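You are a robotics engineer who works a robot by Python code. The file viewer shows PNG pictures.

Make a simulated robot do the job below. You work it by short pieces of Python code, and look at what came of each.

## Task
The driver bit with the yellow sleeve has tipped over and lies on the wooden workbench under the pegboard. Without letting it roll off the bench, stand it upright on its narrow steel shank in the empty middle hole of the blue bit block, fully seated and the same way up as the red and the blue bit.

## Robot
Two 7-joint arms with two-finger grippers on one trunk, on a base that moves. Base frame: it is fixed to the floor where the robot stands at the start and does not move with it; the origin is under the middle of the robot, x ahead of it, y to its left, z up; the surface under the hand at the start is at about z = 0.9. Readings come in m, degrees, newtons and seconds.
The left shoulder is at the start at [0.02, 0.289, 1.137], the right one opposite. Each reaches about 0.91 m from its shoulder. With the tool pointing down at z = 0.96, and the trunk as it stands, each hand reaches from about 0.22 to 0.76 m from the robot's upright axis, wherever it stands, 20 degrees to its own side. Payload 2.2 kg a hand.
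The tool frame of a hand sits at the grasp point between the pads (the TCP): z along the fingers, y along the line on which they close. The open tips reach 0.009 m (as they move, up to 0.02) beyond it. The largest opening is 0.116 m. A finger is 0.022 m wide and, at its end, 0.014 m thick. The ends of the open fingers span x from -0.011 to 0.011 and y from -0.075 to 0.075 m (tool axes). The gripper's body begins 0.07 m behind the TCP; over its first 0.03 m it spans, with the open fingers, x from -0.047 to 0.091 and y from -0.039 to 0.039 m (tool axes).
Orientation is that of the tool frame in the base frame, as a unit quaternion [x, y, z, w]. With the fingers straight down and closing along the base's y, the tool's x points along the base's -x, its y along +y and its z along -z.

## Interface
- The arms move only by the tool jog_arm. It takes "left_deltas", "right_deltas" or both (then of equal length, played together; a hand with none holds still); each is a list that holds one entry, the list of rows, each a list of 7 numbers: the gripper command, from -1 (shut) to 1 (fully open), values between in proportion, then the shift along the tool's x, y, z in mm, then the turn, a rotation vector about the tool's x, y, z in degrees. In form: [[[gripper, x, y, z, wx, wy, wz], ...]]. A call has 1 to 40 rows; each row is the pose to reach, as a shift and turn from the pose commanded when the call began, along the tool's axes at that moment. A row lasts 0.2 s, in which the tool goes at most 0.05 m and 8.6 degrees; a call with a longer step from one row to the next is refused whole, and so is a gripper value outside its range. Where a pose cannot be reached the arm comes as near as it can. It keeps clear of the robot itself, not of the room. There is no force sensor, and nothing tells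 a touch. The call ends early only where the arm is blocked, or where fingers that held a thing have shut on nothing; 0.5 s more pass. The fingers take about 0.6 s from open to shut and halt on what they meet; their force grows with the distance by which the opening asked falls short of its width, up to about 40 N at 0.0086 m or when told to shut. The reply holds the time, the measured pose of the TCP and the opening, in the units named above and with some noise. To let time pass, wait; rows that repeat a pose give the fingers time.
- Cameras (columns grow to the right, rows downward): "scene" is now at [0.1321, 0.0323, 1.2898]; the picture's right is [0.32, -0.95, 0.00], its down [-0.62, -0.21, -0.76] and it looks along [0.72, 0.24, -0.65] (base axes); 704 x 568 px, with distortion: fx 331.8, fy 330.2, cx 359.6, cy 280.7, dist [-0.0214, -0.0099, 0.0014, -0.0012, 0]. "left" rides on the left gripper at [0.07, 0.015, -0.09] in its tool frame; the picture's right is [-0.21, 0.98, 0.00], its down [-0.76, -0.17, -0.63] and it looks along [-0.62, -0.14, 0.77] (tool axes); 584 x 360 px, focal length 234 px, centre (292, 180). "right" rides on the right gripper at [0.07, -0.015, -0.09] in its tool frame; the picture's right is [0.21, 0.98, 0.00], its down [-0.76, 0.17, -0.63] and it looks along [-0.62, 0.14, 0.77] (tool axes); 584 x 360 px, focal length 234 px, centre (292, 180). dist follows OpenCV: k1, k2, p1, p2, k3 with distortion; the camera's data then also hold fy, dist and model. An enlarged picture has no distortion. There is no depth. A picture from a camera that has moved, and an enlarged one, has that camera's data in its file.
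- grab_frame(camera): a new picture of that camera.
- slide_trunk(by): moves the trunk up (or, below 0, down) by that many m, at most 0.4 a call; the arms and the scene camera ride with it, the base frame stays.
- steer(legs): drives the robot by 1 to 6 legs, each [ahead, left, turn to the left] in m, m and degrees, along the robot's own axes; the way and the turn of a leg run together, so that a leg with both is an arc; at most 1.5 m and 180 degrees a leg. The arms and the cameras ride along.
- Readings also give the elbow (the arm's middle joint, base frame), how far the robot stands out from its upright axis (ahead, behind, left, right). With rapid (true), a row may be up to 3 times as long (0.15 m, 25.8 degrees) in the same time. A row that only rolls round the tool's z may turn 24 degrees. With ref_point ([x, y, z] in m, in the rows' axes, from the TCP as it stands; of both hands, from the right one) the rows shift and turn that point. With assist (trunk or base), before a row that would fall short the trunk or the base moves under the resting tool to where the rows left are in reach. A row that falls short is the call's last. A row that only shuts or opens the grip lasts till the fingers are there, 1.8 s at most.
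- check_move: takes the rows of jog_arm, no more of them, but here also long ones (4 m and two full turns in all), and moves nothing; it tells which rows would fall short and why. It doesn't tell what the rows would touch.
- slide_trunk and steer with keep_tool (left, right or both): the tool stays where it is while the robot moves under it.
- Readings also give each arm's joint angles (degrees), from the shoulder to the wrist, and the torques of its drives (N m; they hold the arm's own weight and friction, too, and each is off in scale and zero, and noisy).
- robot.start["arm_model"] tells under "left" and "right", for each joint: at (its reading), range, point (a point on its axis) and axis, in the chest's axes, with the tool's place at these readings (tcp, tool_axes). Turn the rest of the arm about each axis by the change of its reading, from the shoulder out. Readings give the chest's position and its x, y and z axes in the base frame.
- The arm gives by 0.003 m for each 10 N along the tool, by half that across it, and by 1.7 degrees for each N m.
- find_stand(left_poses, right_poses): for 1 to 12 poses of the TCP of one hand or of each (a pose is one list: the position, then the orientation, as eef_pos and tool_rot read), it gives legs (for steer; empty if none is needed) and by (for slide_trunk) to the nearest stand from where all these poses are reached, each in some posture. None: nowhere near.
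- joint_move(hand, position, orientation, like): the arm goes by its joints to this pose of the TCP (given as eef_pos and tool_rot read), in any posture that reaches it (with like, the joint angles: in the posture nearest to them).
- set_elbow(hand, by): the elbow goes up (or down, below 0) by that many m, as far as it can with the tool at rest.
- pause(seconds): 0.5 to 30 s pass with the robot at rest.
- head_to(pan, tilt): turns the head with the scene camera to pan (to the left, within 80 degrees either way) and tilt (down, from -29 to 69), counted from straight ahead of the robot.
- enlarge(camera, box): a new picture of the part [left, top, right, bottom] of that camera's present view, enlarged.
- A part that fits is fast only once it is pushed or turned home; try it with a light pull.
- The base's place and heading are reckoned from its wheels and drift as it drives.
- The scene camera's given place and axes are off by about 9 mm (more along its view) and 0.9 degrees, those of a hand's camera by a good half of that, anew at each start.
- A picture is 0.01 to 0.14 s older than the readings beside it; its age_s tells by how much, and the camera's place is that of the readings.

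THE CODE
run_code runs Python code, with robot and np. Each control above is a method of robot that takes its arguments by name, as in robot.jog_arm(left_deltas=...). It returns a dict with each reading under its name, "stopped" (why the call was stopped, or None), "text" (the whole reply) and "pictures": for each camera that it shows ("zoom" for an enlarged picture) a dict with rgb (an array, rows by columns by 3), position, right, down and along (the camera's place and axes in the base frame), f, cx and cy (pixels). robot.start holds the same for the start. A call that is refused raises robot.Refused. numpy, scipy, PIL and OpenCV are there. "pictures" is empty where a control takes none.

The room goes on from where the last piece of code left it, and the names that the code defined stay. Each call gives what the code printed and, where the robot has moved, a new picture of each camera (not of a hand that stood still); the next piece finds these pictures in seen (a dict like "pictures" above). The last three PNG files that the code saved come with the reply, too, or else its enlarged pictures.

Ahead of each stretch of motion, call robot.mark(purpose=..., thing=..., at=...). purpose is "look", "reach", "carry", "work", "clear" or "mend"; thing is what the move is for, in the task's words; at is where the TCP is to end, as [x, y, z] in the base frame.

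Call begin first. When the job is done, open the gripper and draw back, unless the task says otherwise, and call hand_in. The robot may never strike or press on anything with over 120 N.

Request:
begin()

```text
The code runs in /workdir/runs/start0.
t: 0.0
left_eef_pos: [0.4096, 0.4612, 1.205]
left_tool_rot: [0.0, 1.0, 0.0, -0.001]
left_finger_gap: 0.1146
left_joint angles: [168.3, -1.8, -29.6, 98.6, 7.7, -72.0, -31.2]
left_joint torques: [10.44, -4.16, -0.86, -6.77, 0.06, 0.02, -0.18]
left_elbow: [0.1158, 0.2935, 1.487]
right_eef_pos: [0.4697, -0.058, 1.122]
right_tool_rot: [0.0, 1.0, -0.001, -0.001]
right_finger_gap: 0.1144
right_joint angles: [154.1, -6.2, 30.5, 90.7, -8.8, -64.0, 34.0]
right_joint torques: [15.93, 7.51, 0.9, -7.8, -0.01, -0.11, -0.03]
right_elbow: [0.1979, -0.2358, 1.4492]
trunk travel left (down, up): [-0.281, 0.209]
robot x, y, heading: [0.0008, -0.0006, -0.1]
stands out: [0.525, 0.274, 0.537, 0.35]
chest position: [0.0036, 0.0011, 1.1362]
chest axes: [[1.0, 0.0, -0.0033], [0.0, 1.0, -0.0017], [0.0033, 0.0017, 1.0]]
head pan, tilt: [18.6, 40.4]
at 0 s; pictures: scene, right, left
```

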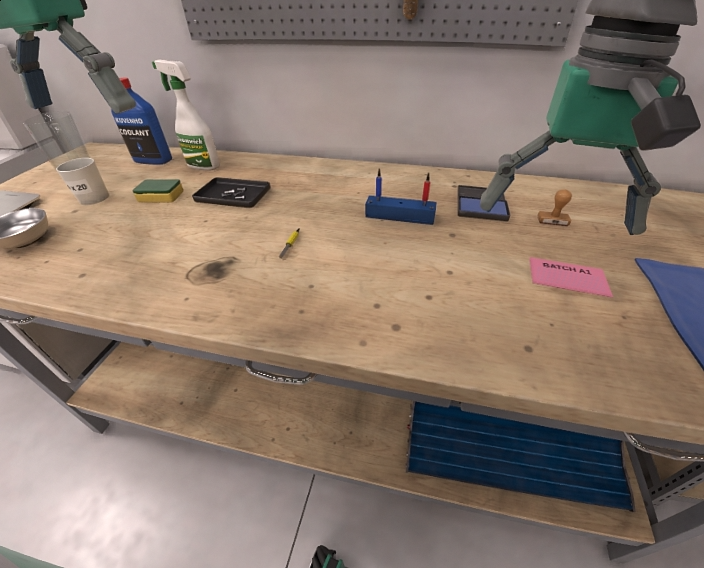

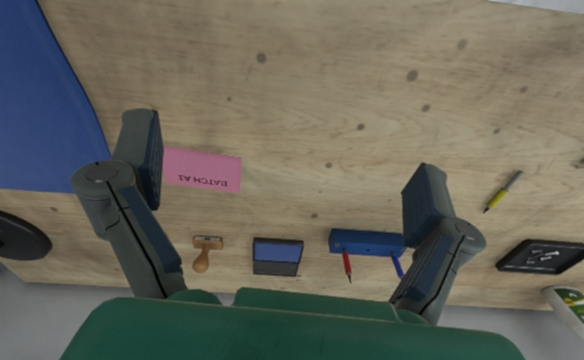

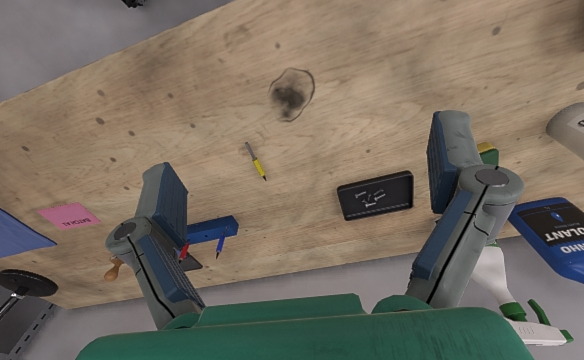

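```python
from PIL import Image
import json
print(robot.start.keys())
print(robot.start['arm_model'])
S=robot.start['pictures']
for k,p in S.items():
    print(k,{a:b for a,b in p.items() if a!='rgb'})
z1=robot.enlarge(camera='scene',box=[260,213,320,273])
z2=robot.enlarge(camera='scene',box=[352,150,452,240])
for z in (z1,z2):
    print({a:b for a,b in z['pictures']['zoom'].items() if a!='rgb'}, z['pictures']['zoom']['rgb'].shape)
```

```text
dict_keys(['stopped', 'text', 't', 'left_eef_pos', 'left_tool_rot', 'left_finger_gap', 'left_joint angles', 'left_joint torques', 'left_elbow', 'right_eef_pos', 'right_tool_rot', 'right_finger_gap', 'right_joint angles', 'right_joint torques', 'right_elbow', 'trunk travel left (down, up)', 'robot x, y, heading', 'stands out', 'chest position', 'chest axes', 'head pan, tilt', 'pictures', 'arm_model'])
{'left': {'at': [168.28, -1.76, -29.57, 98.61, 7.67, -72.01, -31.16], 'range': [[-66.0, 170.0], [-23.0, 147.0], [-147.0, 147.0], [2.0, 144.0], [-164.0, 164.0], [-115.0, 115.0], [-172.0, 172.0]], 'point': [[0.0162, 0.2137, 0.0015], [0.0162, 0.2866, 0.0016], [0.0381, 0.2831, 0.1085], [0.1157, 0.2903, 0.3531], [0.2136, 0.3446, 0.3501], [0.3999, 0.4572, 0.2808], [0.4003, 0.4573, 0.2258]], 'axis': [[0.0, -1.0, -0.0017], [-0.9798, -0.0004, 0.1999], [-0.1998, 0.0323, -0.9793], [-0.4783, 0.8691, 0.1263], [-0.8156, -0.4929, 0.303], [0.5174, -0.8557, 0.0009], [-0.0057, -0.0024, 1.0]], 'slides': [False, False, False, False, False, False, False], 'tcp': [0.4011, 0.4577, 0.0732], 'tool_axes': [[-1.0, 0.0, -0.0057], [0.0, 1.0, 0.0024], [0.0057, 0.0024, -1.0]]}, 'right': {'at': [154.15, -6.19, 30.5, 90.68, -8.85, -64.04, 34.0], 'range': [[-66.0, 170.0], [-23.0, 147.0], [-147.0, 147.0], [2.0, 144.0], [-164.0, 164.0], [-115.0, 115.0], [-172.0, 172.0]],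 'point': [[0.0162, -0.2176, 0.0007], [0.0162, -0.2905, 0.0006], [0.0633, -0.2789, 0.0985], [0.1965, -0.236, 0.3136], [0.2907, -0.1783, 0.295], [0.4615, -0.0632, 0.1963], [0.4618, -0.0631, 0.1413]], 'axis': [[0.0, -1.0, -0.0017], [0.9013, 0.0008, -0.4331], [0.4306, 0.1063, 0.8963], [-0.4977, 0.8564, 0.1375], [0.7478, 0.504, -0.4323], [0.5593, -0.8289, 0.0012], [0.0056, 0.0024, -1.0]], 'slides': [False, False, False, False, False, False, False], 'tcp': [0.4627, -0.0627, -0.0113], 'tool_axes': [[-1.0, -0.0001, -0.0056], [-0.0002, 1.0, 0.0024], [0.0056, 0.0024, -1.0]]}}
scene {'position': array([0.1321, 0.0323, 1.2898]), 'right': array([ 3.192e-01, -9.477e-01,  6.000e-04]), 'down': array([-0.6169, -0.2082, -0.759 ]), 'along': array([ 0.7194,  0.2419, -0.6511]), 'f': 331.8, 'cx': 359.6, 'cy': 280.7, 'fy': 330.2, 'dist': array([-0.0214, -0.0099,  0.0014, -0.0012,  0.    ]), 'model': 'radial', 'age_s': 0.024}
right {'position': array([ 0.4007, -0.0746,  1.2122]), 'right': array([-2.147e-01,  9.767e-01, -8.000e-04]), 'down': array([0.757 , 0.167 , 0.6317]), 'along': array([ 0.6171,  0.1351, -0.7752]), 'f': 233.8, 'cx': 292.0, 'cy': 180.0, 'age_s': 0.018}
left {'position': array([0.3403, 0.4785, 1.2957]), 'right': array([2.153e-01, 9.765e-01, 3.000e-04]), 'down': array([ 0.7566, -0.1669,  0.6322]), 'along': array([ 0.6174, -0.136 , -0.7749]), 'f': 233.8, 'cx': 292.0, 'cy': 180.0, 'age_s': 0.046}
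{'position': array([0.1321, 0.0323, 1.2898]), 'right': array([ 3.192e-01, -9.477e-01,  6.000e-04]), 'down': array([-0.6169, -0.2082, -0.759 ]), 'along': array([ 0.7194,  0.2419, -0.6511]), 'f': 3122.0, 'cx': 1007.7, 'cy': 642.4, 'age_s': 0.024} (570, 704, 3)
{'position': array([0.1321, 0.0323, 1.2898]), 'right': array([ 3.192e-01, -9.477e-01,  6.000e-04]), 'down': array([-0.6169, -0.2082, -0.759 ]), 'along': array([ 0.7194,  0.2419, -0.6511]), 'f': 2066.8, 'cx': 85.3, 'cy': 824.5, 'age_s': 0.024} (570, 704, 3)
at 0 s; pictures: 002_zoom.png, 003_zoom.png
```

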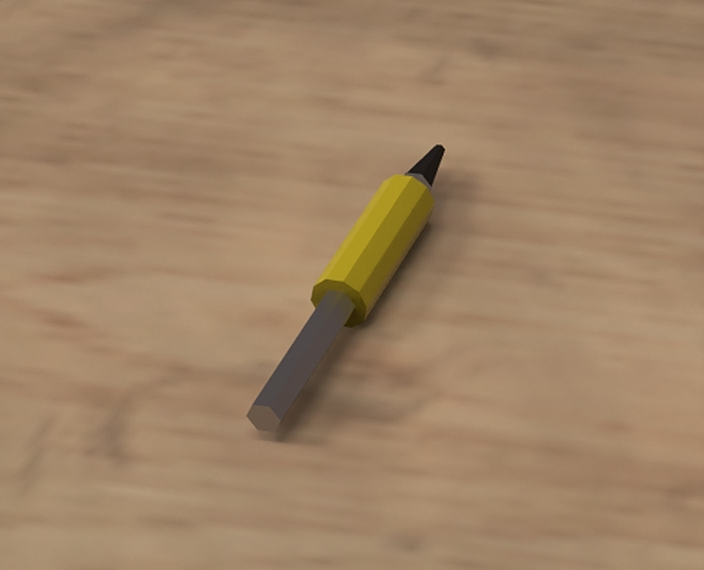

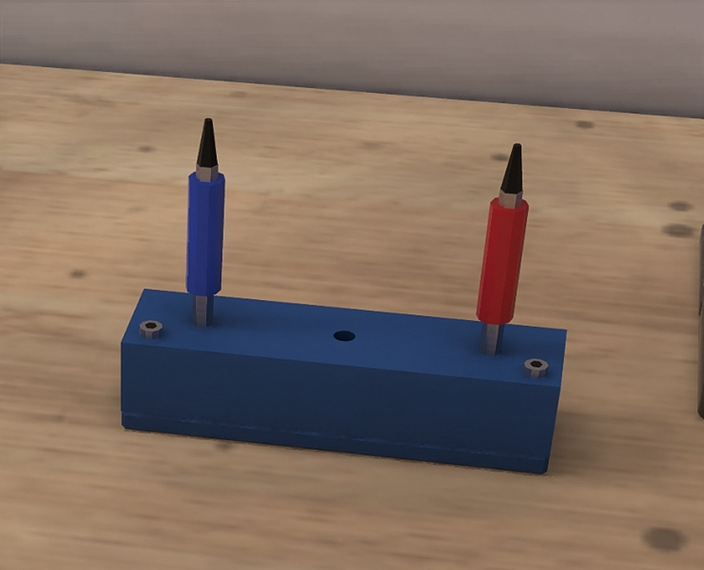

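```python
Z={}
Z['s_bit']=z1['pictures']['zoom']; Z['s_blk']=z2['pictures']['zoom']
def zoom(cam,box,name=None):
    p=robot.enlarge(camera=cam,box=box)['pictures']['zoom']
    if name: Z[name]=p
    return p
zoom('left',[226,135,286,187],'l_bit')
zoom('right',[470,160,540,220],'r_bit')
zoom('right',[320,215,420,290],'r_blk')
for k in Z: print(k,Z[k]['f'],Z[k]['rgb'].shape)
```

```text
s_bit 3122.0 (570, 704, 3)
s_blk 2066.8 (570, 704, 3)
l_bit 1618.6 (360, 584, 3)
r_bit 1402.8 (360, 584, 3)
r_blk 1122.3 (360, 584, 3)
at 0 s; pictures: 004_zoom.png, 005_zoom.png, 006_zoom.png
```

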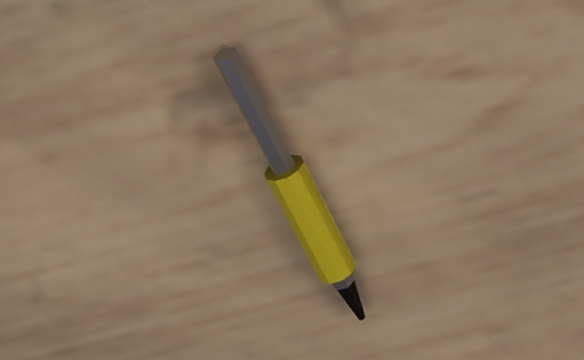

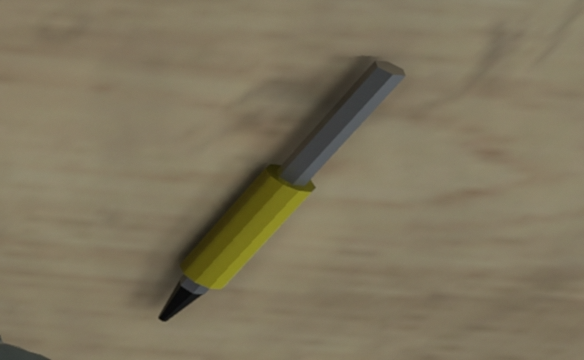

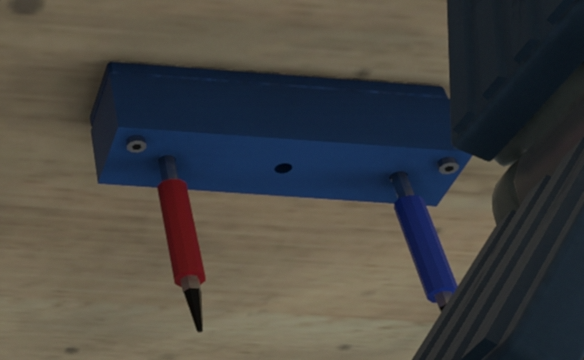

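```python
zoom('left',[170,205,250,270],'l_blk')
def ray(p,u,v):
    d=p['along']+p['right']*(u-p['cx'])/p['f']+p['down']*(v-p['cy'])/p.get('fy',p['f'])
    return np.array(p['position']),d/np.linalg.norm(d)
def tri(obs):
    A=np.zeros((3,3));b=np.zeros(3);rs=[]
    for p,u,v in obs:
        o,d=ray(p,u,v);M=np.eye(3)-np.outer(d,d);A+=M;b+=M@o;rs.append((o,M))
    x=np.linalg.solve(A,b)
    return x,[round(float(np.linalg.norm(M@(x-o)))*1000,1) for o,M in rs]
def onz(p,u,v,z):
    o,d=ray(p,u,v);return o+d*(z-o[2])/d[2]
def proj(p,X):
    d=np.array(X)-p['position'];w=d@p['along']
    return np.array([p['cx']+p['f']*(d@p['right'])/w,p['cy']+p.get('fy',p['f'])*(d@p['down'])/w])
np.set_printoptions(precision=4,suppress=True)
P={}
P['tip']=tri([(Z['s_bit'],441,148),(Z['l_bit'],362,318),(Z['r_bit'],163,318)])
P['butt']=tri([(Z['s_bit'],264,417),(Z['l_bit'],224,52),(Z['r_bit'],390,68)])
P['sl0']=tri([(Z['s_bit'],339,302),(Z['l_bit'],284,167),(Z['r_bit'],291,178)])
P['hole']=tri([(Z['s_blk'],344,336),(Z['r_blk'],283.5,168)])
P['redtip']=tri([(Z['s_blk'],517.5,145),(Z['r_blk'],199.5,330)])
P['redbase']=tri([(Z['s_blk'],491,350),(Z['r_blk'],167,160)])
P['bluebase']=tri([(Z['s_blk'],204,322),(Z['r_blk'],399,177)])
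P['scrR']=tri([(Z['s_blk'],536.5,364),(Z['r_blk'],136,146)])
P['scrL']=tri([(Z['s_blk'],151,325.5),(Z['r_blk'],449,168)])
for k,v in P.items(): print(k,v)
```

```text
tip (array([0.6477, 0.3487, 0.9119]), [15.9, 10.7, 5.8])
butt (array([0.549 , 0.3385, 0.9109]), [14.8, 10.5, 5.1])
sl0 (array([0.5886, 0.3427, 0.9114]), [15.1, 10.6, 5.3])
hole (array([0.7346, 0.1443, 0.9679]), [7.9, 7.9])
redtip (array([0.7411, 0.0989, 1.0339]), [8.6, 8.6])
redbase (array([0.7337, 0.0965, 0.9716]), [7.7, 7.7])
bluebase (array([0.7319, 0.1909, 0.9666]), [7.7, 7.7])
scrR (array([0.7244, 0.0808, 0.9742]), [7.7, 7.7])
scrL (array([0.7212, 0.2058, 0.9678]), [7.9, 7.9])
at 0 s; pictures: 007_zoom.png
```

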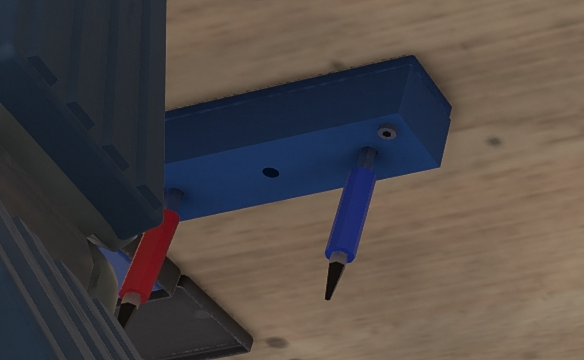

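```python
import cv2,time
def mosaic(cam,n=3):
    g=robot.grab_frame(camera=cam); p0=g['pictures'][cam]
    H,W=p0['rgb'].shape[:2]
    out=np.zeros((H*n,W*n,3),np.uint8)
    F=p0['f']*n; CX=p0['cx']*n; CY=p0['cy']*n
    tiles=[]
    for j in range(n):
        for i in range(n):
            box=[int(W*i/n),int(H*j/n),int(np.ceil(W*(i+1)/n)),int(np.ceil(H*(j+1)/n))]
            p=robot.enlarge(camera=cam,box=box)['pictures']['zoom']; tiles.append(p)
            s=F/p['f']
            # continuous coords: pixel index + 0.5
            M=np.array([[s,0,CX-s*p['cx']+0.5*s-0.5],[0,s,CY-s*p['cy']+0.5*s-0.5]])
            w=cv2.warpAffine(p['rgb'],M,(W*n,H*n),flags=cv2.INTER_LINEAR,borderMode=cv2.BORDER_REPLICATE)
            m=cv2.warpAffine(np.ones(p['rgb'].shape[:2],np.uint8),M,(W*n,H*n),flags=cv2.INTER_NEAREST)
            out[m>0]=w[m>0]
    q={k:np.array(p0[k]) for k in ('position','right','down','along')}
    q.update(rgb=out,f=F,cx=CX,cy=CY,tiles=tiles,read={k:v for k,v in g.items() if k not in('pictures',)})
    return q
t=time.time()
M0={c:mosaic(c,3) for c in ('scene','left','right')}
print(time.time()-t)
print(M0['left']['read'])
for c in M0:
    print([(p['f'],p['cx'],p['cy']) for p in M0[c]['tiles']])
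    Image.fromarray(M0[c]['rgb']).save(f'm0_{c}.png')
```

```text
26.27274799346924
{'stopped': None, 'text': 'taken', 'taken': ''}
[(839.3, 1014.5, 801.5), (945.7, 373.1, 829.9), (842.7, -277.3, 802.5), (928.6, 1053.3, 277.0), (984.3, 374.2, 275.3), (926.6, -306.7, 276.9), (851.7, 1024.4, -251.7), (954.0, 373.3, -281.4), (854.9, -283.4, -252.8)]
[(700.2, 874.5, 539.1), (696.6, 292.0, 536.3), (700.2, -290.5, 539.1), (700.2, 874.5, 180.0), (696.6, 292.0, 180.0), (700.2, -290.5, 180.0), (700.2, 874.5, -179.1), (696.6, 292.0, -176.3), (700.2, -290.5, -179.1)]
[(700.2, 874.5, 539.1), (696.6, 292.0, 536.3), (700.2, -290.5, 539.1), (700.2, 874.5, 180.0), (696.6, 292.0, 180.0), (700.2, -290.5, 180.0), (700.2, 874.5, -179.1), (696.6, 292.0, -176.3), (700.2, -290.5, -179.1)]
at 0 s; pictures: m0_left.png, m0_right.png
```

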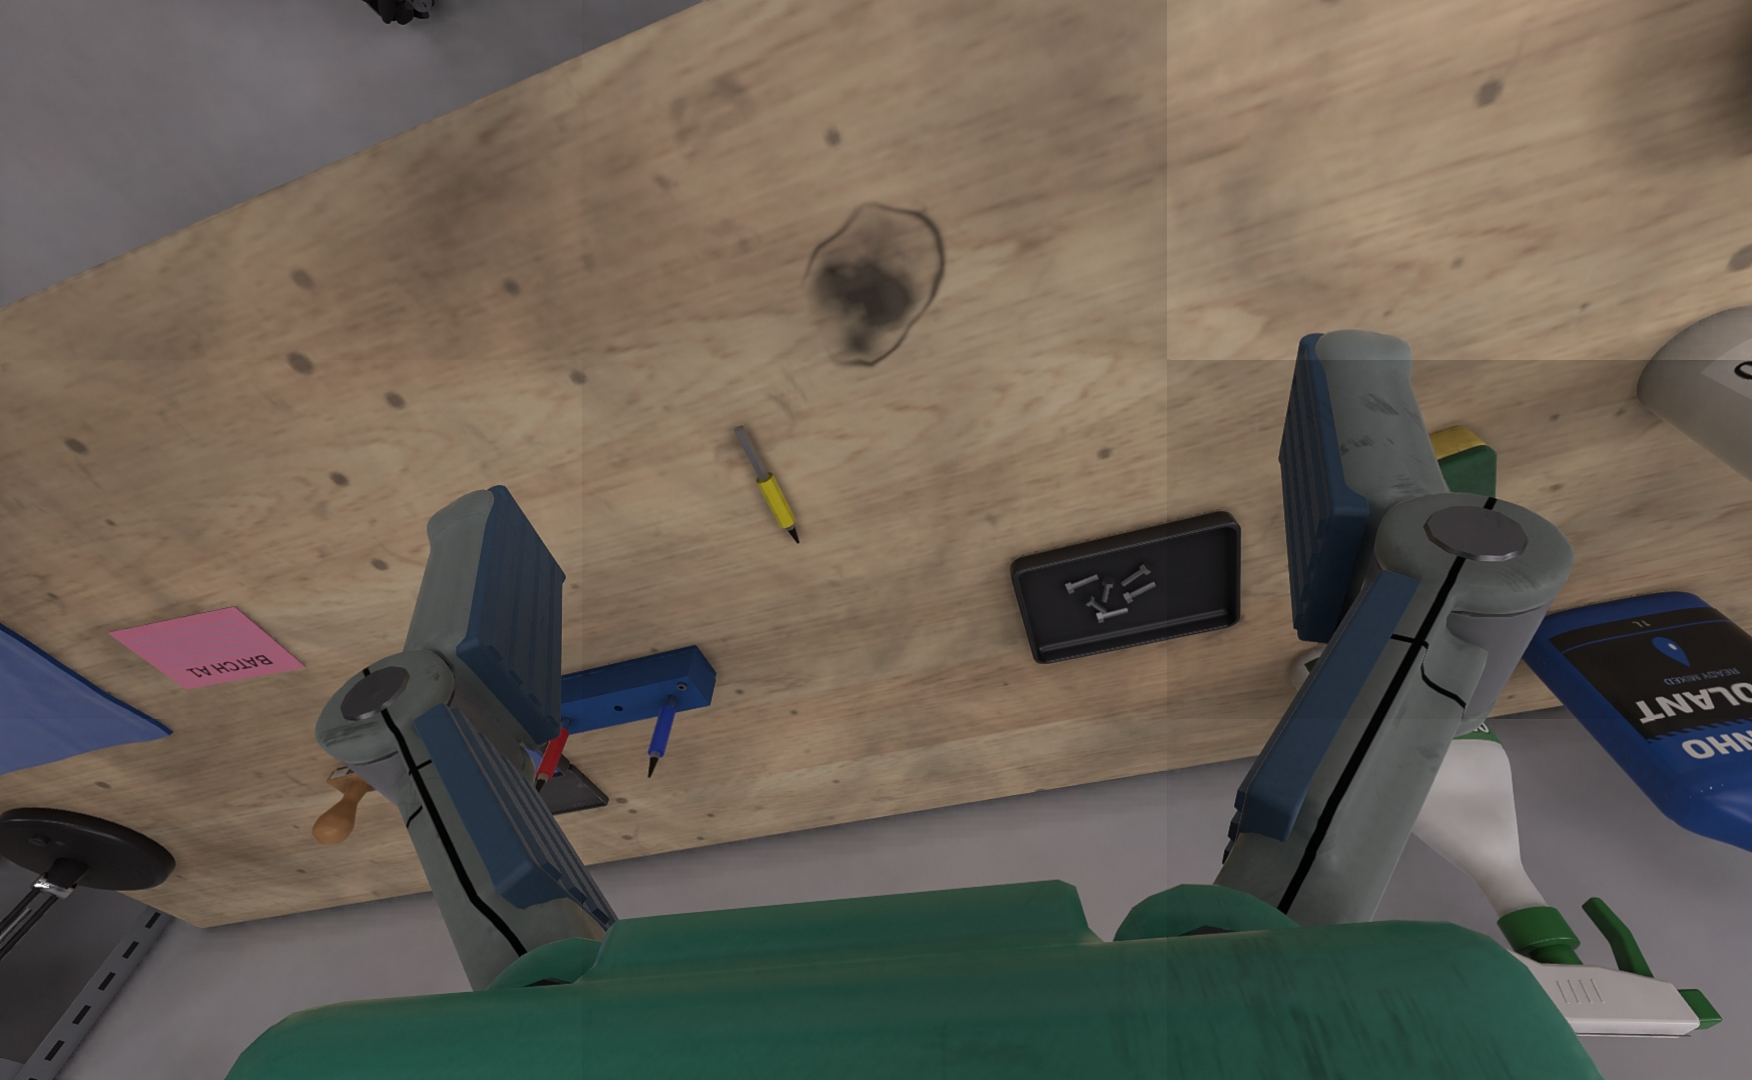

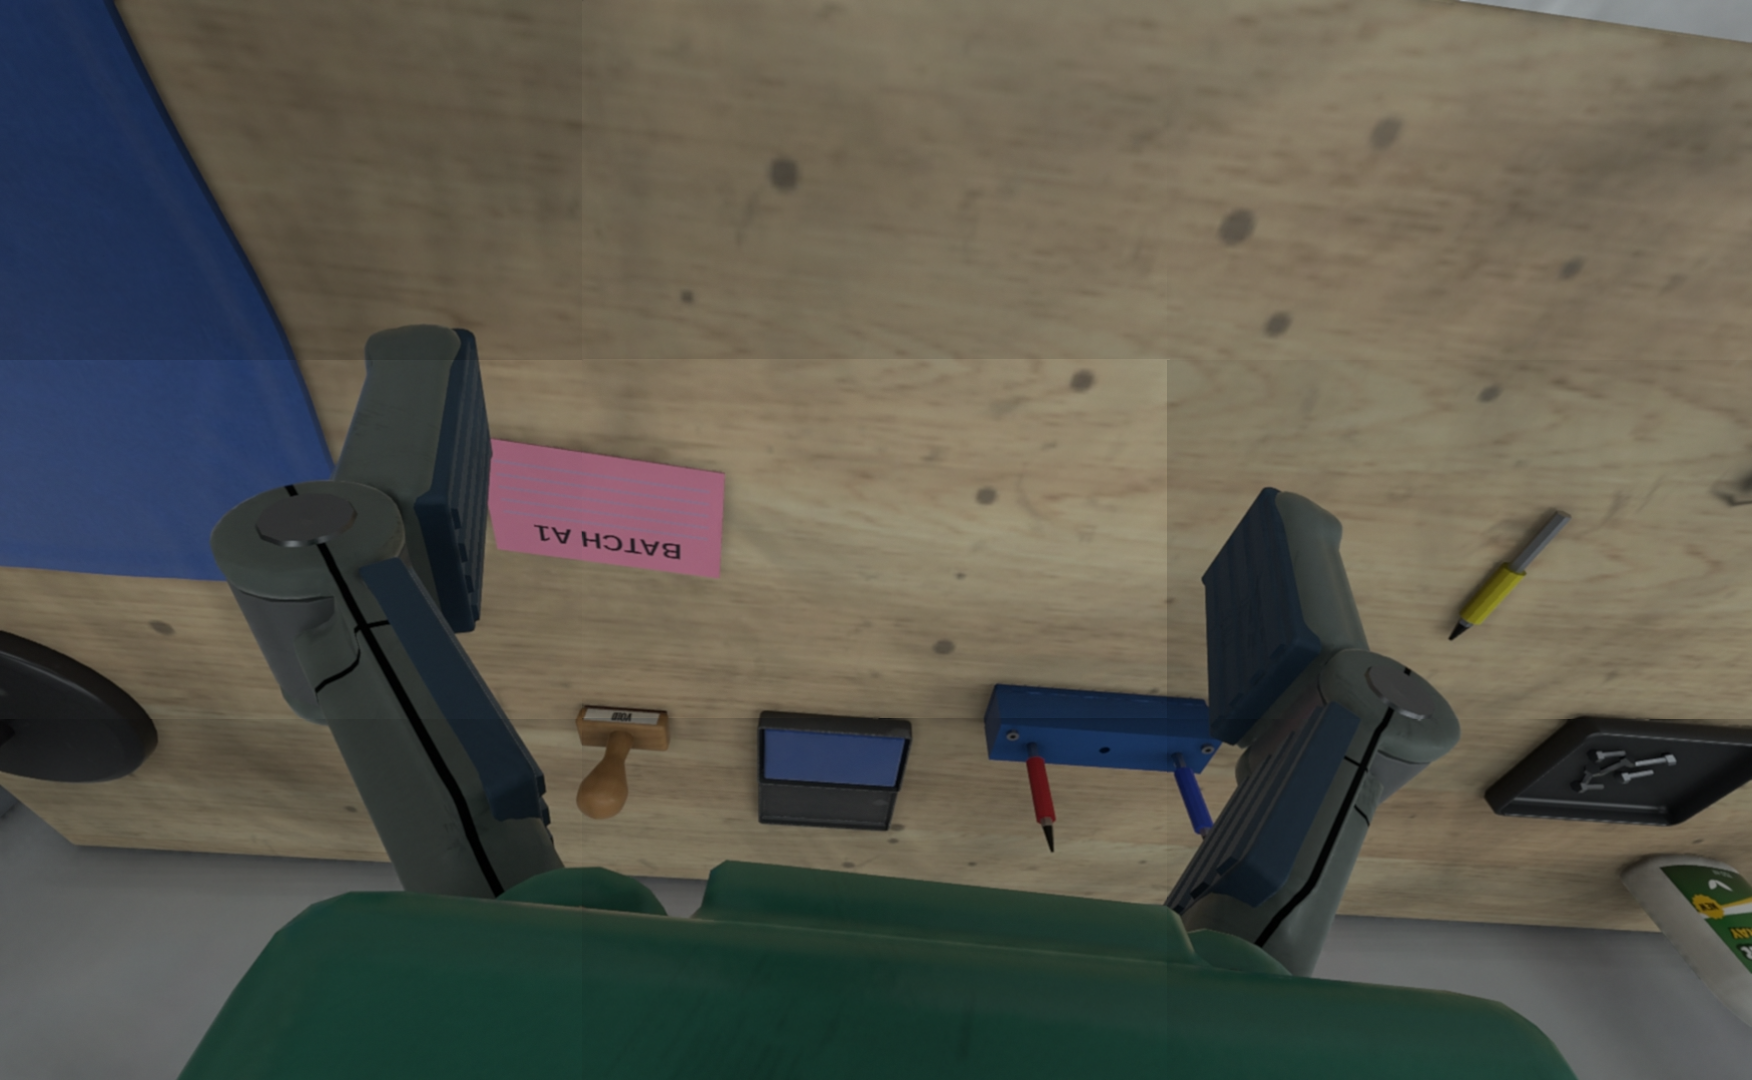

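View /workdir/runs/start0/m0_scene.png

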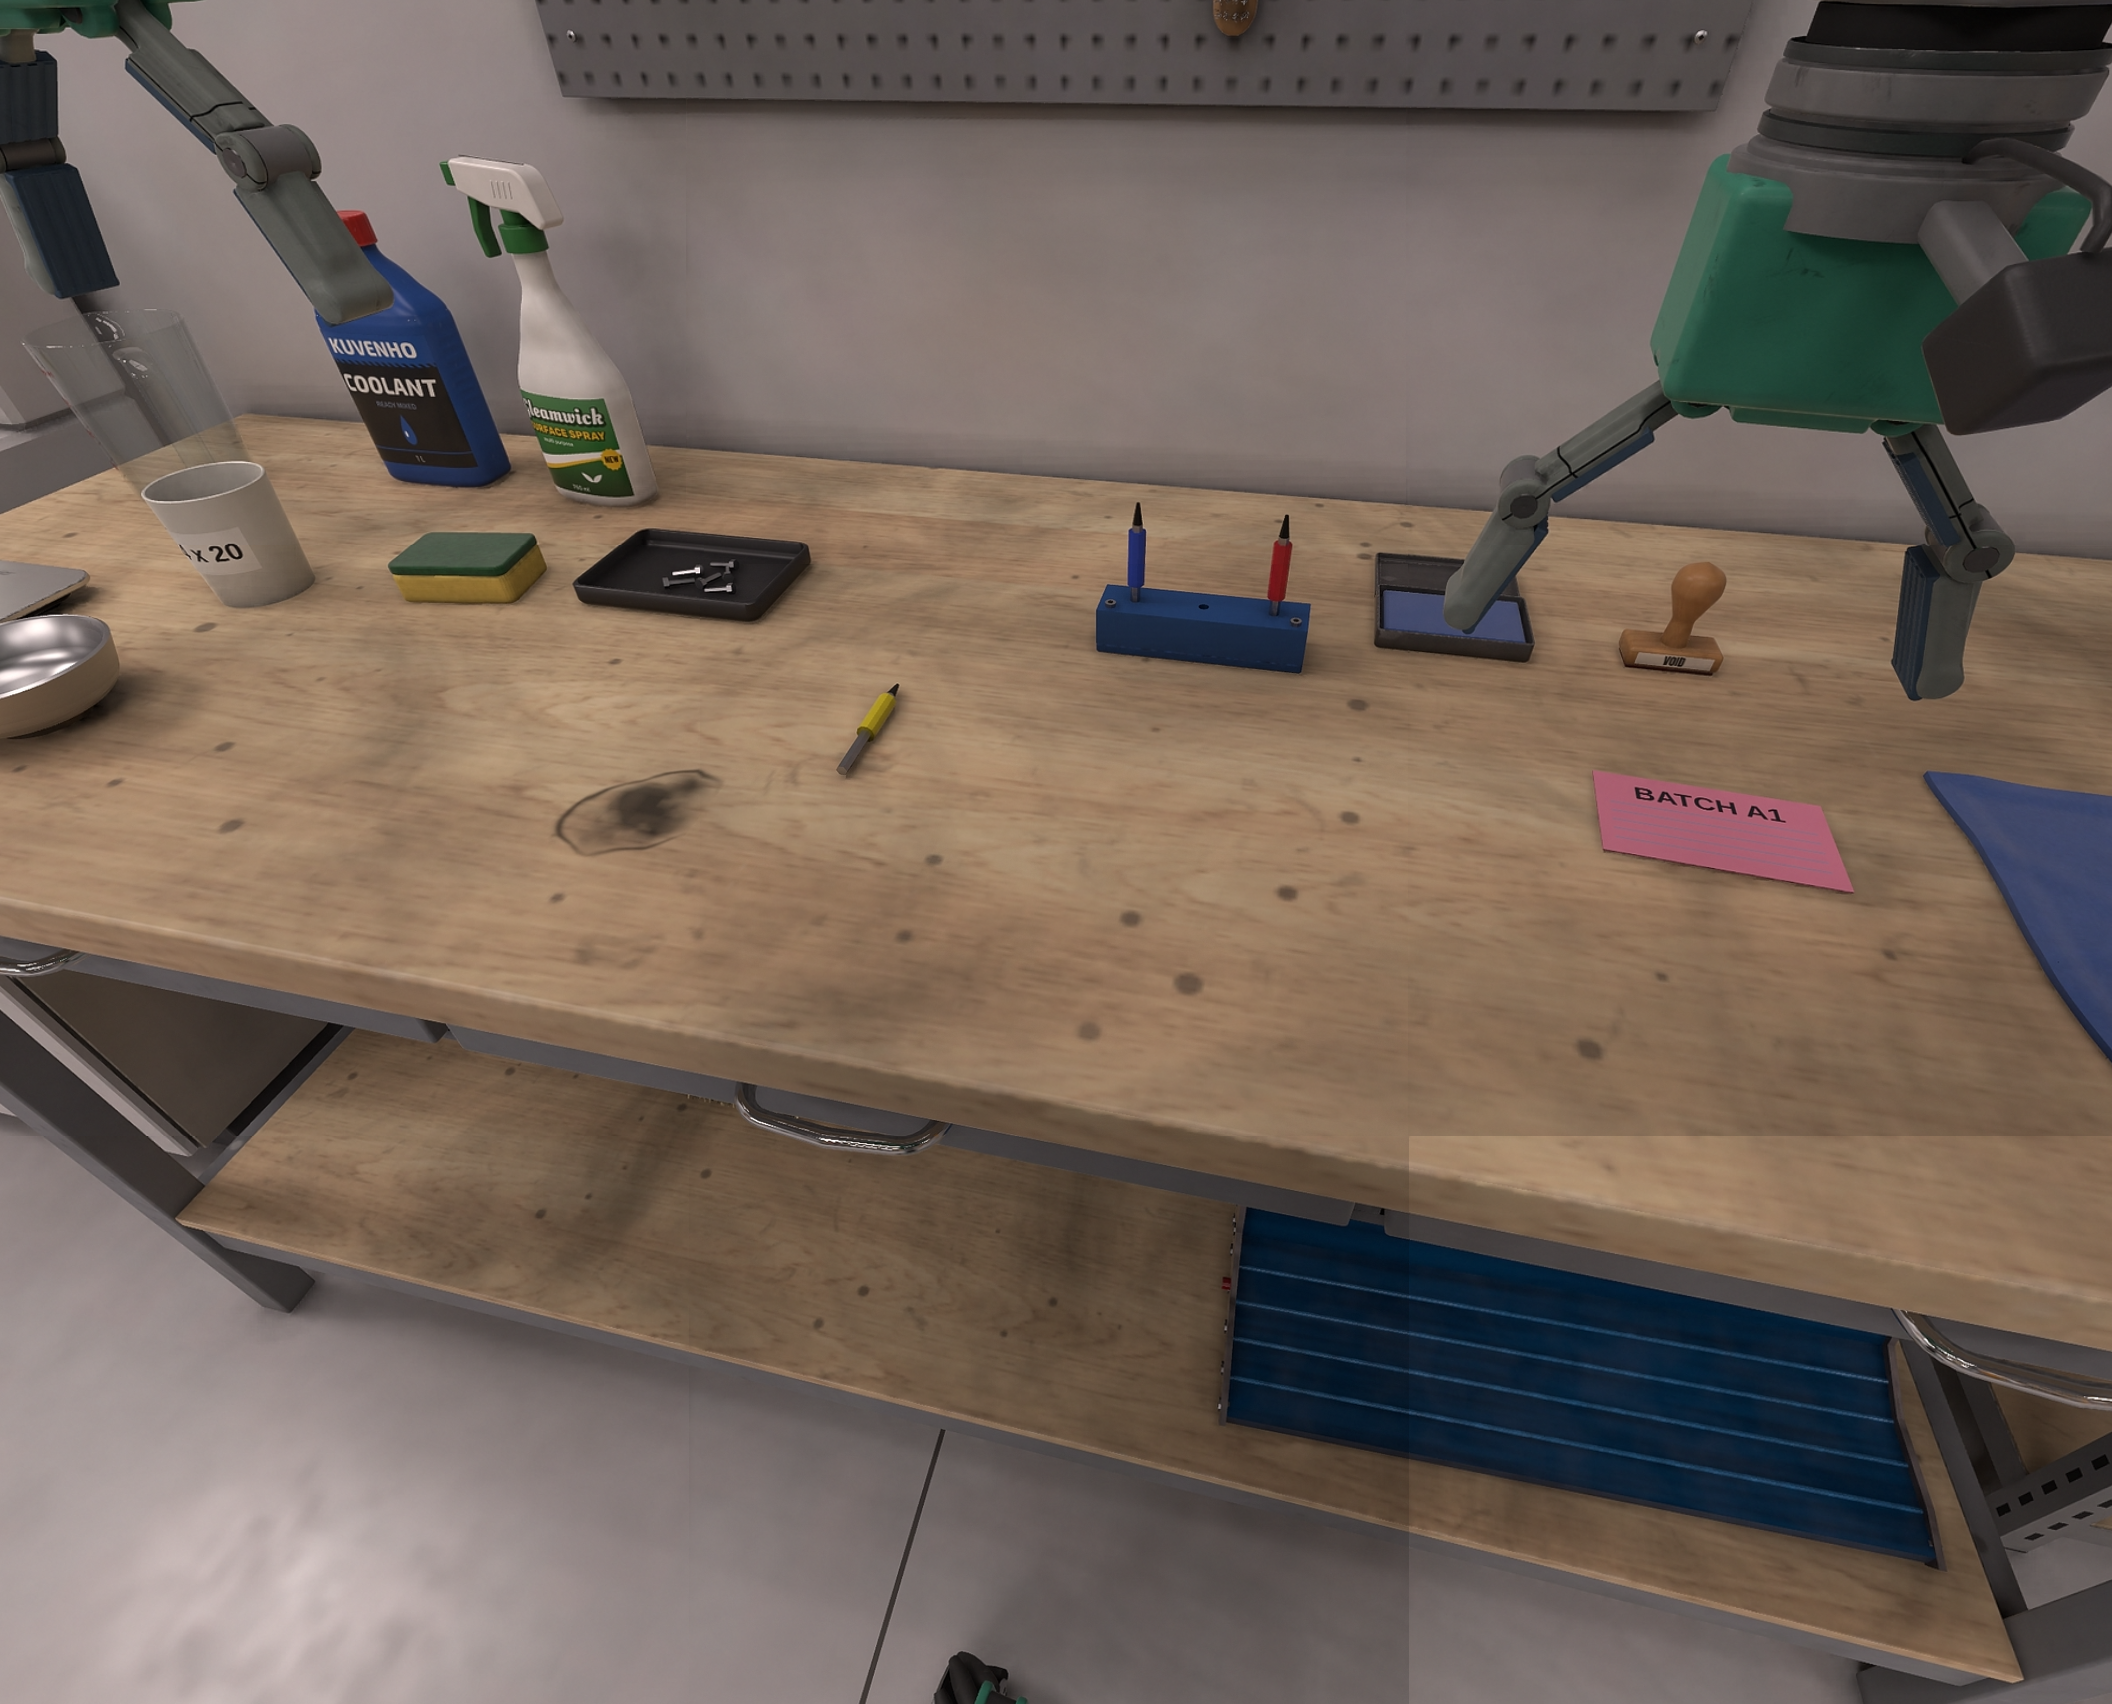

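```python
from scipy.spatial.transform import Rotation as Rot
from scipy.optimize import least_squares
K=[dict(scene=(1188,984),left=(300,363),right=(1236,226)),
dict(scene=(1089,1031),left=(303,279),right=(1385,132)),
dict(scene=(1130,918),left=(394,400),right=(1278,324)),
dict(scene=(1288,892),left=(338,479),right=(1082,380)),
dict(scene=(1349,817),left=(379,565),right=(986,495)),
dict(scene=(934,860),left=(578,377),right=(1489,393)),
dict(scene=(904,936),left=(511,287),right=(1571,268)),
dict(scene=(1589,1049),left=(75,445),right=(784,173)),
dict(scene=(1357,705),right=(943,647)),
dict(scene=(557,898),left=(832,136)),
dict(scene=(231,825),left=(1488,93)),
dict(scene=(615,661),left=(1104,453)),
dict(scene=(1661,976),left=(110,522),right=(687,297))]
def Rc(p): 
    R=np.array([p['right'],p['down'],p['along']]).T
    U,_,Vt=np.linalg.svd(R); return U@Vt
def corr(p,e):
    # e: shift (cam axes, m), rotvec (cam axes, rad)
    R=Rc(p); q=dict(p); q['position']=np.array(p['position'])+R@e[:3]
    R2=R@Rot.from_rotvec(e[3:6]).as_matrix()
    q['right'],q['down'],q['along']=R2.T
    return q
cams=['scene','left','right']
sig={'scene':np.r_[.005,.005,.008,np.radians([.55]*3)],'left':np.r_[.003,.003,.004,np.radians([.32]*3)],'right':np.r_[.003,.003,.004,np.radians([.32]*3)]}
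def ba(K,px=0.6,x0=None):
    def res(x):
        C={c:corr(M0[c],x[6*i:6*i+6]) for i,c in enumerate(cams)}; zt=x[18]
        r=[x[6*i:6*i+6]/sig[c] for i,c in enumerate(cams)]
        for k in K:
            X=np.mean([onz(C[c],*uv,zt) for c,uv in k.items()],0)
            for c,uv in k.items(): r.append((proj(C[c],X)-uv)/px)
        return np.concatenate(r)
    s=least_squares(res,np.r_[np.zeros(18),0.9] if x0 is None else x0,x_scale=0.01)
    return s
s=ba(K)
cov=np.linalg.inv(s.jac.T@s.jac)
for i,c in enumerate(cams): print(c,s.x[6*i:6*i+3]*1000,np.degrees(s.x[6*i+3:6*i+6]))
print('zt',s.x[18],np.sqrt(cov[18,18]),'rms',np.sqrt(np.mean(s.fun[18:]**2))*0.6)
print(s.fun[18:]*0.6)
E={c:s.x[6*i:6*i+6] for i,c in enumerate(cams)}
```

```text
scene [  5.6635 -21.8502  -5.5388] [-3.2369 -1.0451  3.0019]
left [ -2.2107 -19.3071   3.0832] [-3.111  -0.6775 -0.74  ]
right [-2.2916 11.2755  0.1225] [ 1.8849 -0.2921  1.3097]
zt 0.9062997282967329 0.00341398023867569 rms 7.28365406332625
[ -2.5097   0.9001  -1.8661   1.6584   1.6402   0.859   -3.8195   3.5781
  -0.8364   3.7048   0.5758   2.845   -1.817    2.0461   0.2627   2.5749
   0.9891   0.2594  -0.7671  -1.6749  -2.1534  -1.5888  -0.4982   0.5878
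   2.6682  -5.3292  -3.8729  -6.027   -1.4621   1.5634  -2.3129   5.4021
   2.3692   6.6314   2.2261   0.5052  -2.3105   6.9448   4.835    7.2618
  -0.0535   1.5589   0.3472  -6.5127  -4.1339  -4.713   -1.4677  -1.0104
   1.7681  -3.4434   2.7479  -4.398    2.2751  14.0398  22.089   16.1854
   4.5286 -17.6481 -20.5433 -29.4685  -3.0421  10.3498  10.1519  13.7577
   3.8417  -9.5698  -3.7838  -7.5941  -4.0242  -1.6331]
at 0 s; pictures: none, as the robot has not moved
```

```python
for a,b in (('scene','left'),('scene','right'),('left','right')):
    A=np.array([k[a] for k in K if a in k and b in k],float);B=np.array([k[b] for k in K if a in k and b in k],float)
    H,_=cv2.findHomography(A,B,0)
    print(a,b,np.round(cv2.perspectiveTransform(A[None],H)[0]-B,1).tolist())
for k in K: print({c:onz(M0[c],*uv,0.9)[:2] for c,uv in k.items()})
for c in cams: print(c,{k:v for k,v in M0[c].items() if k not in('rgb','tiles')}, M0[c]['tiles'][0]['position'])
```

```text
scene left [[-6.3, 4.4], [-8.8, 12.7], [-1.0, 4.4], [-1.2, -8.9], [-0.9, -24.2], [1.7, 14.2], [3.6, 20.3], [-5.8, -14.0], [39.1, 41.4], [-22.7, -49.7], [2.1, 24.5], [0.1, -25.2]]
scene right [[1.0, -0.4], [-0.2, 0.6], [-0.2, 0.1], [-1.6, 1.3], [0.1, 0.7], [0.3, -0.7], [-0.2, -0.4], [0.2, 0.1], [0.5, -0.4], [-0.0, -0.9]]
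left right [[0.5, 0.8], [0.8, 0.6], [-1.0, -0.8], [-0.6, 0.2], [0.1, 0.8], [0.9, -0.6], [-0.7, -0.3], [-0.9, -0.3], [1.0, -0.5]]
{'scene': array([0.4743, 0.0879]), 'left': array([0.446 , 0.0993]), 'right': array([0.4503, 0.0911])}
{'scene': array([0.429 , 0.1268]), 'left': array([0.4029, 0.1371]), 'right': array([0.4064, 0.1293])}
{'scene': array([0.5108, 0.1298]), 'left': array([0.4801, 0.1388]), 'right': array([0.4847, 0.1325])}
{'scene': array([0.5595, 0.0506]), 'left': array([0.5245, 0.0635]), 'right': array([0.5302, 0.0557])}
{'scene': array([0.639 , 0.0261]), 'left': array([0.5989, 0.0401]), 'right': array([0.6054, 0.0316])}
{'scene': array([0.5202, 0.2528]), 'left': array([0.4906, 0.2587]), 'right': array([0.4938, 0.2532])}
{'scene': array([0.4585, 0.2419]), 'left': array([0.432 , 0.2481]), 'right': array([0.4346, 0.2428])}
{'scene': array([ 0.496 , -0.1061]), 'left': array([ 0.464 , -0.0862]), 'right': array([ 0.4711, -0.0973])}
{'scene': array([0.7696, 0.0364]), 'right': array([0.7282, 0.0421])}
{'scene': array([0.4227, 0.4406]), 'left': array([0.3987, 0.4434])}
{'scene': array([0.4118, 0.6749]), 'left': array([0.4489, 0.7549])}
{'scene': array([0.6507, 0.5801]), 'left': array([0.6156, 0.5722])}
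{'scene': array([ 0.5583, -0.144 ]), 'left': array([ 0.5217, -0.1205]), 'right': array([ 0.5303, -0.133 ])}
scene {'position': array([0.1321, 0.0323, 1.2898]), 'right': array([ 0.3192, -0.9477,  0.0006]), 'down': array([-0.6169, -0.2082, -0.759 ]), 'along': array([ 0.7194,  0.2419, -0.6511]), 'f': 995.4000000000001, 'cx': 1078.8000000000002, 'cy': 842.0999999999999, 'read': {'stopped': None, 'text': 'taken', 'taken': ''}} [0.1321 0.0323 1.2898]
left {'position': array([0.3403, 0.4785, 1.2957]), 'right': array([0.2153, 0.9765, 0.0003]), 'down': array([ 0.7566, -0.1669,  0.6322]), 'along': array([ 0.6174, -0.136 , -0.7749]), 'f': 701.4000000000001, 'cx': 876.0, 'cy': 540.0, 'read': {'stopped': None, 'text': 'taken', 'taken': ''}} [0.3403 0.4785 1.2957]
right {'position': array([ 0.4007, -0.0746,  1.2122]), 'right': array([-0.2147,  0.9767, -0.0008]), 'down': array([0.757 , 0.167 , 0.6317]), 'along': array([ 0.6171,  0.1351, -0.7752]), 'f': 701.4000000000001, 'cx': 876.0, 'cy': 540.0, 'read': {'stopped': None, 'text': 'taken', 'taken': ''}} [ 0.4007 -0.0746  1.2122]
at 0 s; pictures: none, as the robot has not moved
```

```python
K.pop(10)
s=ba(K)
def rep(s,px):
    cov=np.linalg.inv(s.jac.T@s.jac)
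    for i,c in enumerate(cams): print(c,s.x[6*i:6*i+3]*1000,np.degrees(s.x[6*i+3:6*i+6]))
    print('zt',s.x[18],np.sqrt(cov[18,18]),'rms',np.sqrt(np.mean(s.fun[18:]**2))*px)
rep(s,.6)
E={c:s.x[6*i:6*i+6] for i,c in enumerate(cams)}; zt=s.x[18]
def projN(p,X):
    d=X-p['position'];w=d@p['along']
    return np.stack([p['cx']+p['f']*(d@p['right'])/w,p['cy']+p['f']*(d@p['down'])/w],-1)
def ortho(p,zt,x0=0.33,x1=0.93,y0=-0.2,y1=0.7,st=0.0005):
    xs=np.arange(x1,x0,-st);ys=np.arange(y1,y0,-st)
    X=np.stack(list(np.meshgrid(xs,ys,indexing='ij'))+[np.full((len(xs),len(ys)),zt)],-1)
    uv=(projN(p,X)-0.5).astype(np.float32)
    return cv2.remap(p['rgb'],uv[...,0],uv[...,1],cv2.INTER_LINEAR),X
O={c:ortho(corr(M0[c],E[c]),zt) for c in cams}
Image.fromarray(cv2.resize(np.vstack([O[c][0] for c in cams]),None,fx=.4,fy=.4,interpolation=cv2.INTER_AREA)).save('o.png')
```

```text
scene [-3.9885  4.6027 -2.9713] [-1.2321 -0.5445  0.4188]
left [-0.7084  1.6091  0.0733] [-0.3283 -0.011  -0.4147]
right [-0.0981  0.5323  0.7683] [-0.0165 -0.2401  0.1166]
zt 0.8982473959750853 0.0034675450381489743 rms 0.3632512900287474
at 0 s; pictures: o.png
```

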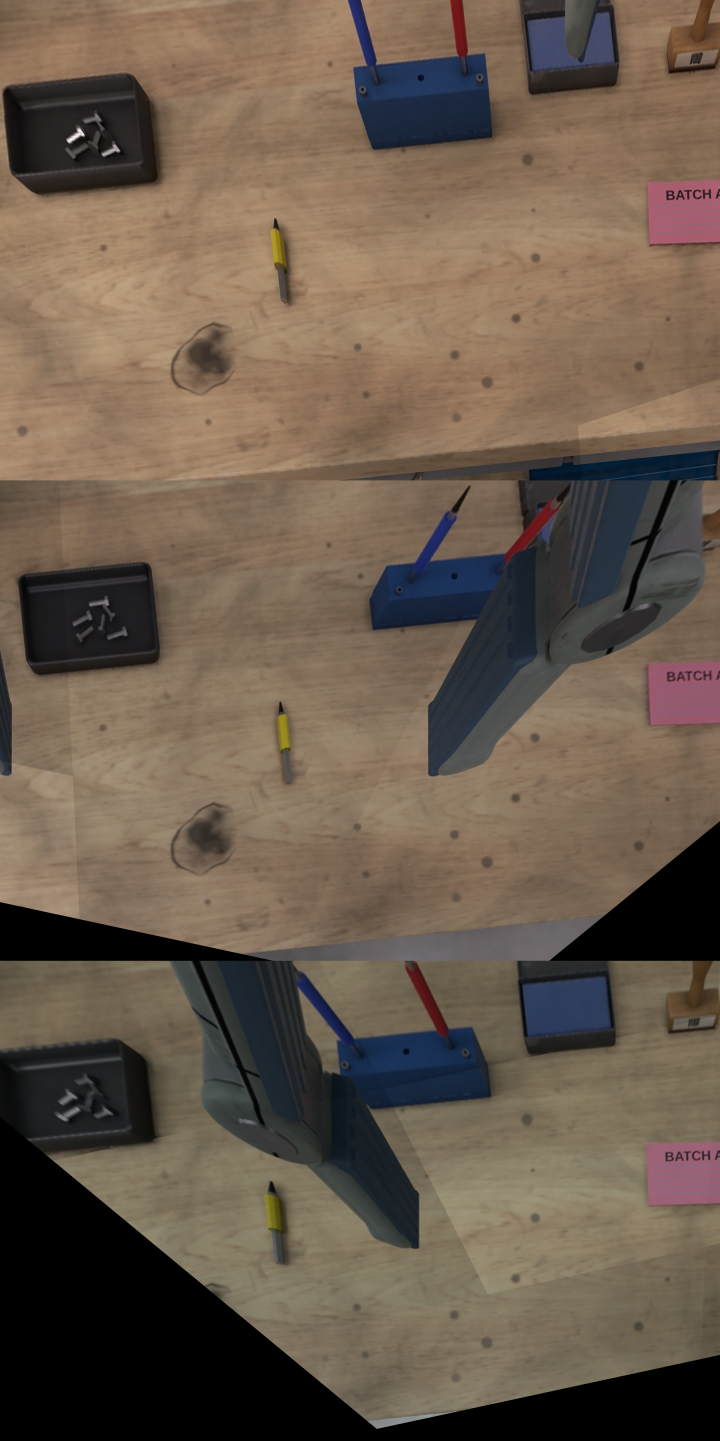

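```python
def bp(img,s1=1.5,s2=8):
    g=np.log(cv2.cvtColor(img,cv2.COLOR_RGB2GRAY).astype(np.float32)+8)
    return cv2.GaussianBlur(g,(0,0),s1)-cv2.GaussianBlur(g,(0,0),s2)
def wood(img):
    f=cv2.GaussianBlur(img,(0,0),1).astype(np.float32)+1
    return (f[...,0]/f[...,2]>1.15)&(f[...,0]/f[...,2]<2.0)&(f[...,1]/f[...,2]>1.08)&(f[...,0]>55)
def match(A,B,h=24,sr=6,step=40,th=0.85,s1=1.5,s2=8):
    a,b=bp(A,s1,s2),bp(B,s1,s2);m=wood(A)&wood(B);out=[]
    e=h+sr+2
    for i in range(e,A.shape[0]-e,step):
        for j in range(e,A.shape[1]-e,step):
            if m[i-e:i+e,j-e:j+e].mean()<0.995: continue
            r=cv2.matchTemplate(b[i-h-sr:i+h+sr+1,j-h-sr:j+h+sr+1],a[i-h:i+h+1,j-h:j+h+1],cv2.TM_CCOEFF_NORMED)
            _,mx,_,(u,v)=cv2.minMaxLoc(r)
            if mx<th or min(u,v)==0 or max(u,v)==2*sr: continue
            g=np.array([r[v,u+1]-r[v,u-1],r[v+1,u]-r[v-1,u]])/2
            Hh=np.array([[r[v,u+1]+r[v,u-1]-2*mx,(r[v+1,u+1]+r[v-1,u-1]-r[v+1,u-1]-r[v-1,u+1])/4],[0,r[v+1,u]+r[v-1,u]-2*mx]]);Hh[1,0]=Hh[0,1]
            if np.linalg.eigvalsh(-Hh)[0]<0.012: continue
            d=-np.linalg.solve(Hh,g)
            out.append((i,j,v-sr+d[1],u-sr+d[0],mx))
    return np.array(out)
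K2=[]
C={c:corr(M0[c],E[c]) for c in cams}
for a,b in (('scene','left'),('scene','right'),('left','right')):
    m=match(O[a][0],O[b][0]); print(a,b,len(m),np.median(m[:,2:4],0),m[:,2:4].std(0))
    for i,j,di,dj,_ in m:
        X=O[a][1][int(i),int(j)];X2=X-np.array([di,dj,0])*0.0005
        K2.append({a:proj(C[a],X),b:proj(C[b],X2)})
s=ba(K2,0.5,s.x);rep(s,.5)
E={c:s.x[6*i:6*i+6] for i,c in enumerate(cams)}; zt=s.x[18]
cam_of={'s':'scene','l':'left','r':'right'}
ZC={k:corr(v,E[cam_of[k[0]]]) for k,v in Z.items()}
P={}
P['tip']=tri([(ZC['s_bit'],441,148),(ZC['l_bit'],362,318),(ZC['r_bit'],163,318)])
P['butt']=tri([(ZC['s_bit'],264,417),(ZC['l_bit'],224,52),(ZC['r_bit'],390,68)])
P['sl0']=tri([(ZC['s_bit'],339,302),(ZC['l_bit'],284,167),(ZC['r_bit'],291,178)])
P['hole']=tri([(ZC['s_blk'],344,336),(ZC['r_blk'],283.5,168),(ZC['l_blk'],270.5,173)])
P['redtip']=tri([(ZC['s_blk'],517.5,145),(ZC['r_blk'],199.5,330)])
P['bluetip']=tri([(ZC['s_blk'],208.5,119.5),(ZC['l_blk'],328,299)])
P['redbase']=tri([(ZC['s_blk'],491,350),(ZC['r_blk'],167,160)])
P['bluebase']=tri([(ZC['s_blk'],204,322),(ZC['r_blk'],399,177)])
P['scrR']=tri([(ZC['s_blk'],536.5,364),(ZC['r_blk'],136,146)])
P['scrL']=tri([(ZC['s_blk'],151,325.5),(ZC['r_blk'],449,168),(ZC['l_blk'],387,133)])
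for k,v in P.items(): print(k,v)
print('edge',[onz(C['scene'],*uv,zt) for uv in ((600,1003),(1300,1140),(2000,1278))], 'back',onz(C['scene'],1200,490,zt))
```

```text
scene left 406 [-1.3658 -1.7193] [0.7916 0.8439]
scene right 236 [-1.6652 -1.4026] [0.5168 1.1879]
left right 169 [-0.1034 -0.927 ] [1.0732 1.5704]
scene [-3.8262  3.7046 -2.9141] [-1.2415 -0.5066  0.4191]
left [-0.7855  0.1604  0.4707] [-0.5786 -0.0642 -0.3965]
right [-0.4067  1.6117  0.3861] [ 0.0852 -0.3739  0.0622]
zt 0.8981755101441997 0.003383027232323549 rms 0.10915363509913746
tip (array([0.6495, 0.3509, 0.9043]), [0.5, 0.2, 0.4])
butt (array([0.5493, 0.3404, 0.9042]), [0.4, 0.5, 0.2])
sl0 (array([0.5895, 0.3448, 0.9042]), [0.3, 0.3, 0.1])
hole (array([0.7705, 0.1612, 0.9336]), [0.2, 0.2, 0.1])
redtip (array([0.7762, 0.1112, 1.0067]), [0.2, 0.2])
bluetip (array([0.7655, 0.2113, 1.007 ]), [0.1, 0.1])
redbase (array([0.7747, 0.1107, 0.9343]), [0.1, 0.1])
bluebase (array([0.7643, 0.2105, 0.9344]), [0.2, 0.2])
scrR (array([0.7658, 0.0938, 0.9363]), [0.3, 0.3])
scrL (array([0.7516, 0.2261, 0.9365]), [0.4, 0.1, 0.3])
edge [array([0.3481, 0.3678, 0.8982]), array([0.3812, 0.0231, 0.8982]), array([ 0.4066, -0.2455,  0.8982])] back [1.0564 0.231  0.8982]
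at 0 s; pictures: none, as the robot has not moved
```

```python
def Rtool(yaw,pitch):
    # pitch: 0 fingers down, + fingers point ahead (along yaw), - back
    return Rot.from_euler('z',yaw,degrees=True)*Rot.from_euler('y',-pitch,degrees=True)*Rot.from_quat([0,1,0,0])
def gcmd(gap): return float(np.clip(gap/0.116*2-1,-1,1))
def rows_of(poses,p0,R0):
    return [[[float(g)]+[float(v) for v in R0.inv().apply(np.array(p)-p0)*1000]+[float(v) for v in (R0.inv()*R).as_rotvec(degrees=True)] for g,p,R in poses]]
p0=np.array(robot.start['left_eef_pos']);R0=Rot.from_quat(robot.start['left_tool_rot'])
print(Rtool(6,-25).as_matrix())
for phi in (25,28):
  for yaw in (-20,-10,6):
    d=np.array([np.cos(np.radians(yaw)),np.sin(np.radians(yaw)),0])
    h=np.array([0.7705,0.1612,0])-0.018*d
    poses=[(-.5,[0.617,0.348,0.96],Rtool(6,-phi)),(-.5,[0.617,0.348,0.921],Rtool(6,-phi)),(-1,[0.617,0.34,0.98],Rtool(6,-phi+5)),
       (-1,[0.68,0.25,1.05],Rtool((6+yaw)/2,45-phi)),(-1,h+[0,0,1.05],Rtool(yaw,90-phi)),(-1,h+[0,0,0.972],Rtool(yaw,90-phi))]
    r=robot.check_move(left_deltas=rows_of(poses,p0,R0)); print(phi,yaw,r['text'])
a=zoom('left',[130,150,210,255],'l_f1');b=zoom('left',[410,100,495,220],'l_f2');c=zoom('scene',[540,20,704,240],'s_rh')
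```

```text
[[-0.9013 -0.1045 -0.4203]
 [-0.0947  0.9945 -0.0442]
 [ 0.4226  0.     -0.9063]]
25 -20 every row is in reach
25 -10 every row is in reach
25 6 every row is in reach
28 -20 every row is in reach
28 -10 every row is in reach
28 6 every row is in reach
at 0 s; pictures: scene, 044_zoom.png, 045_zoom.png, 046_zoom.png
```

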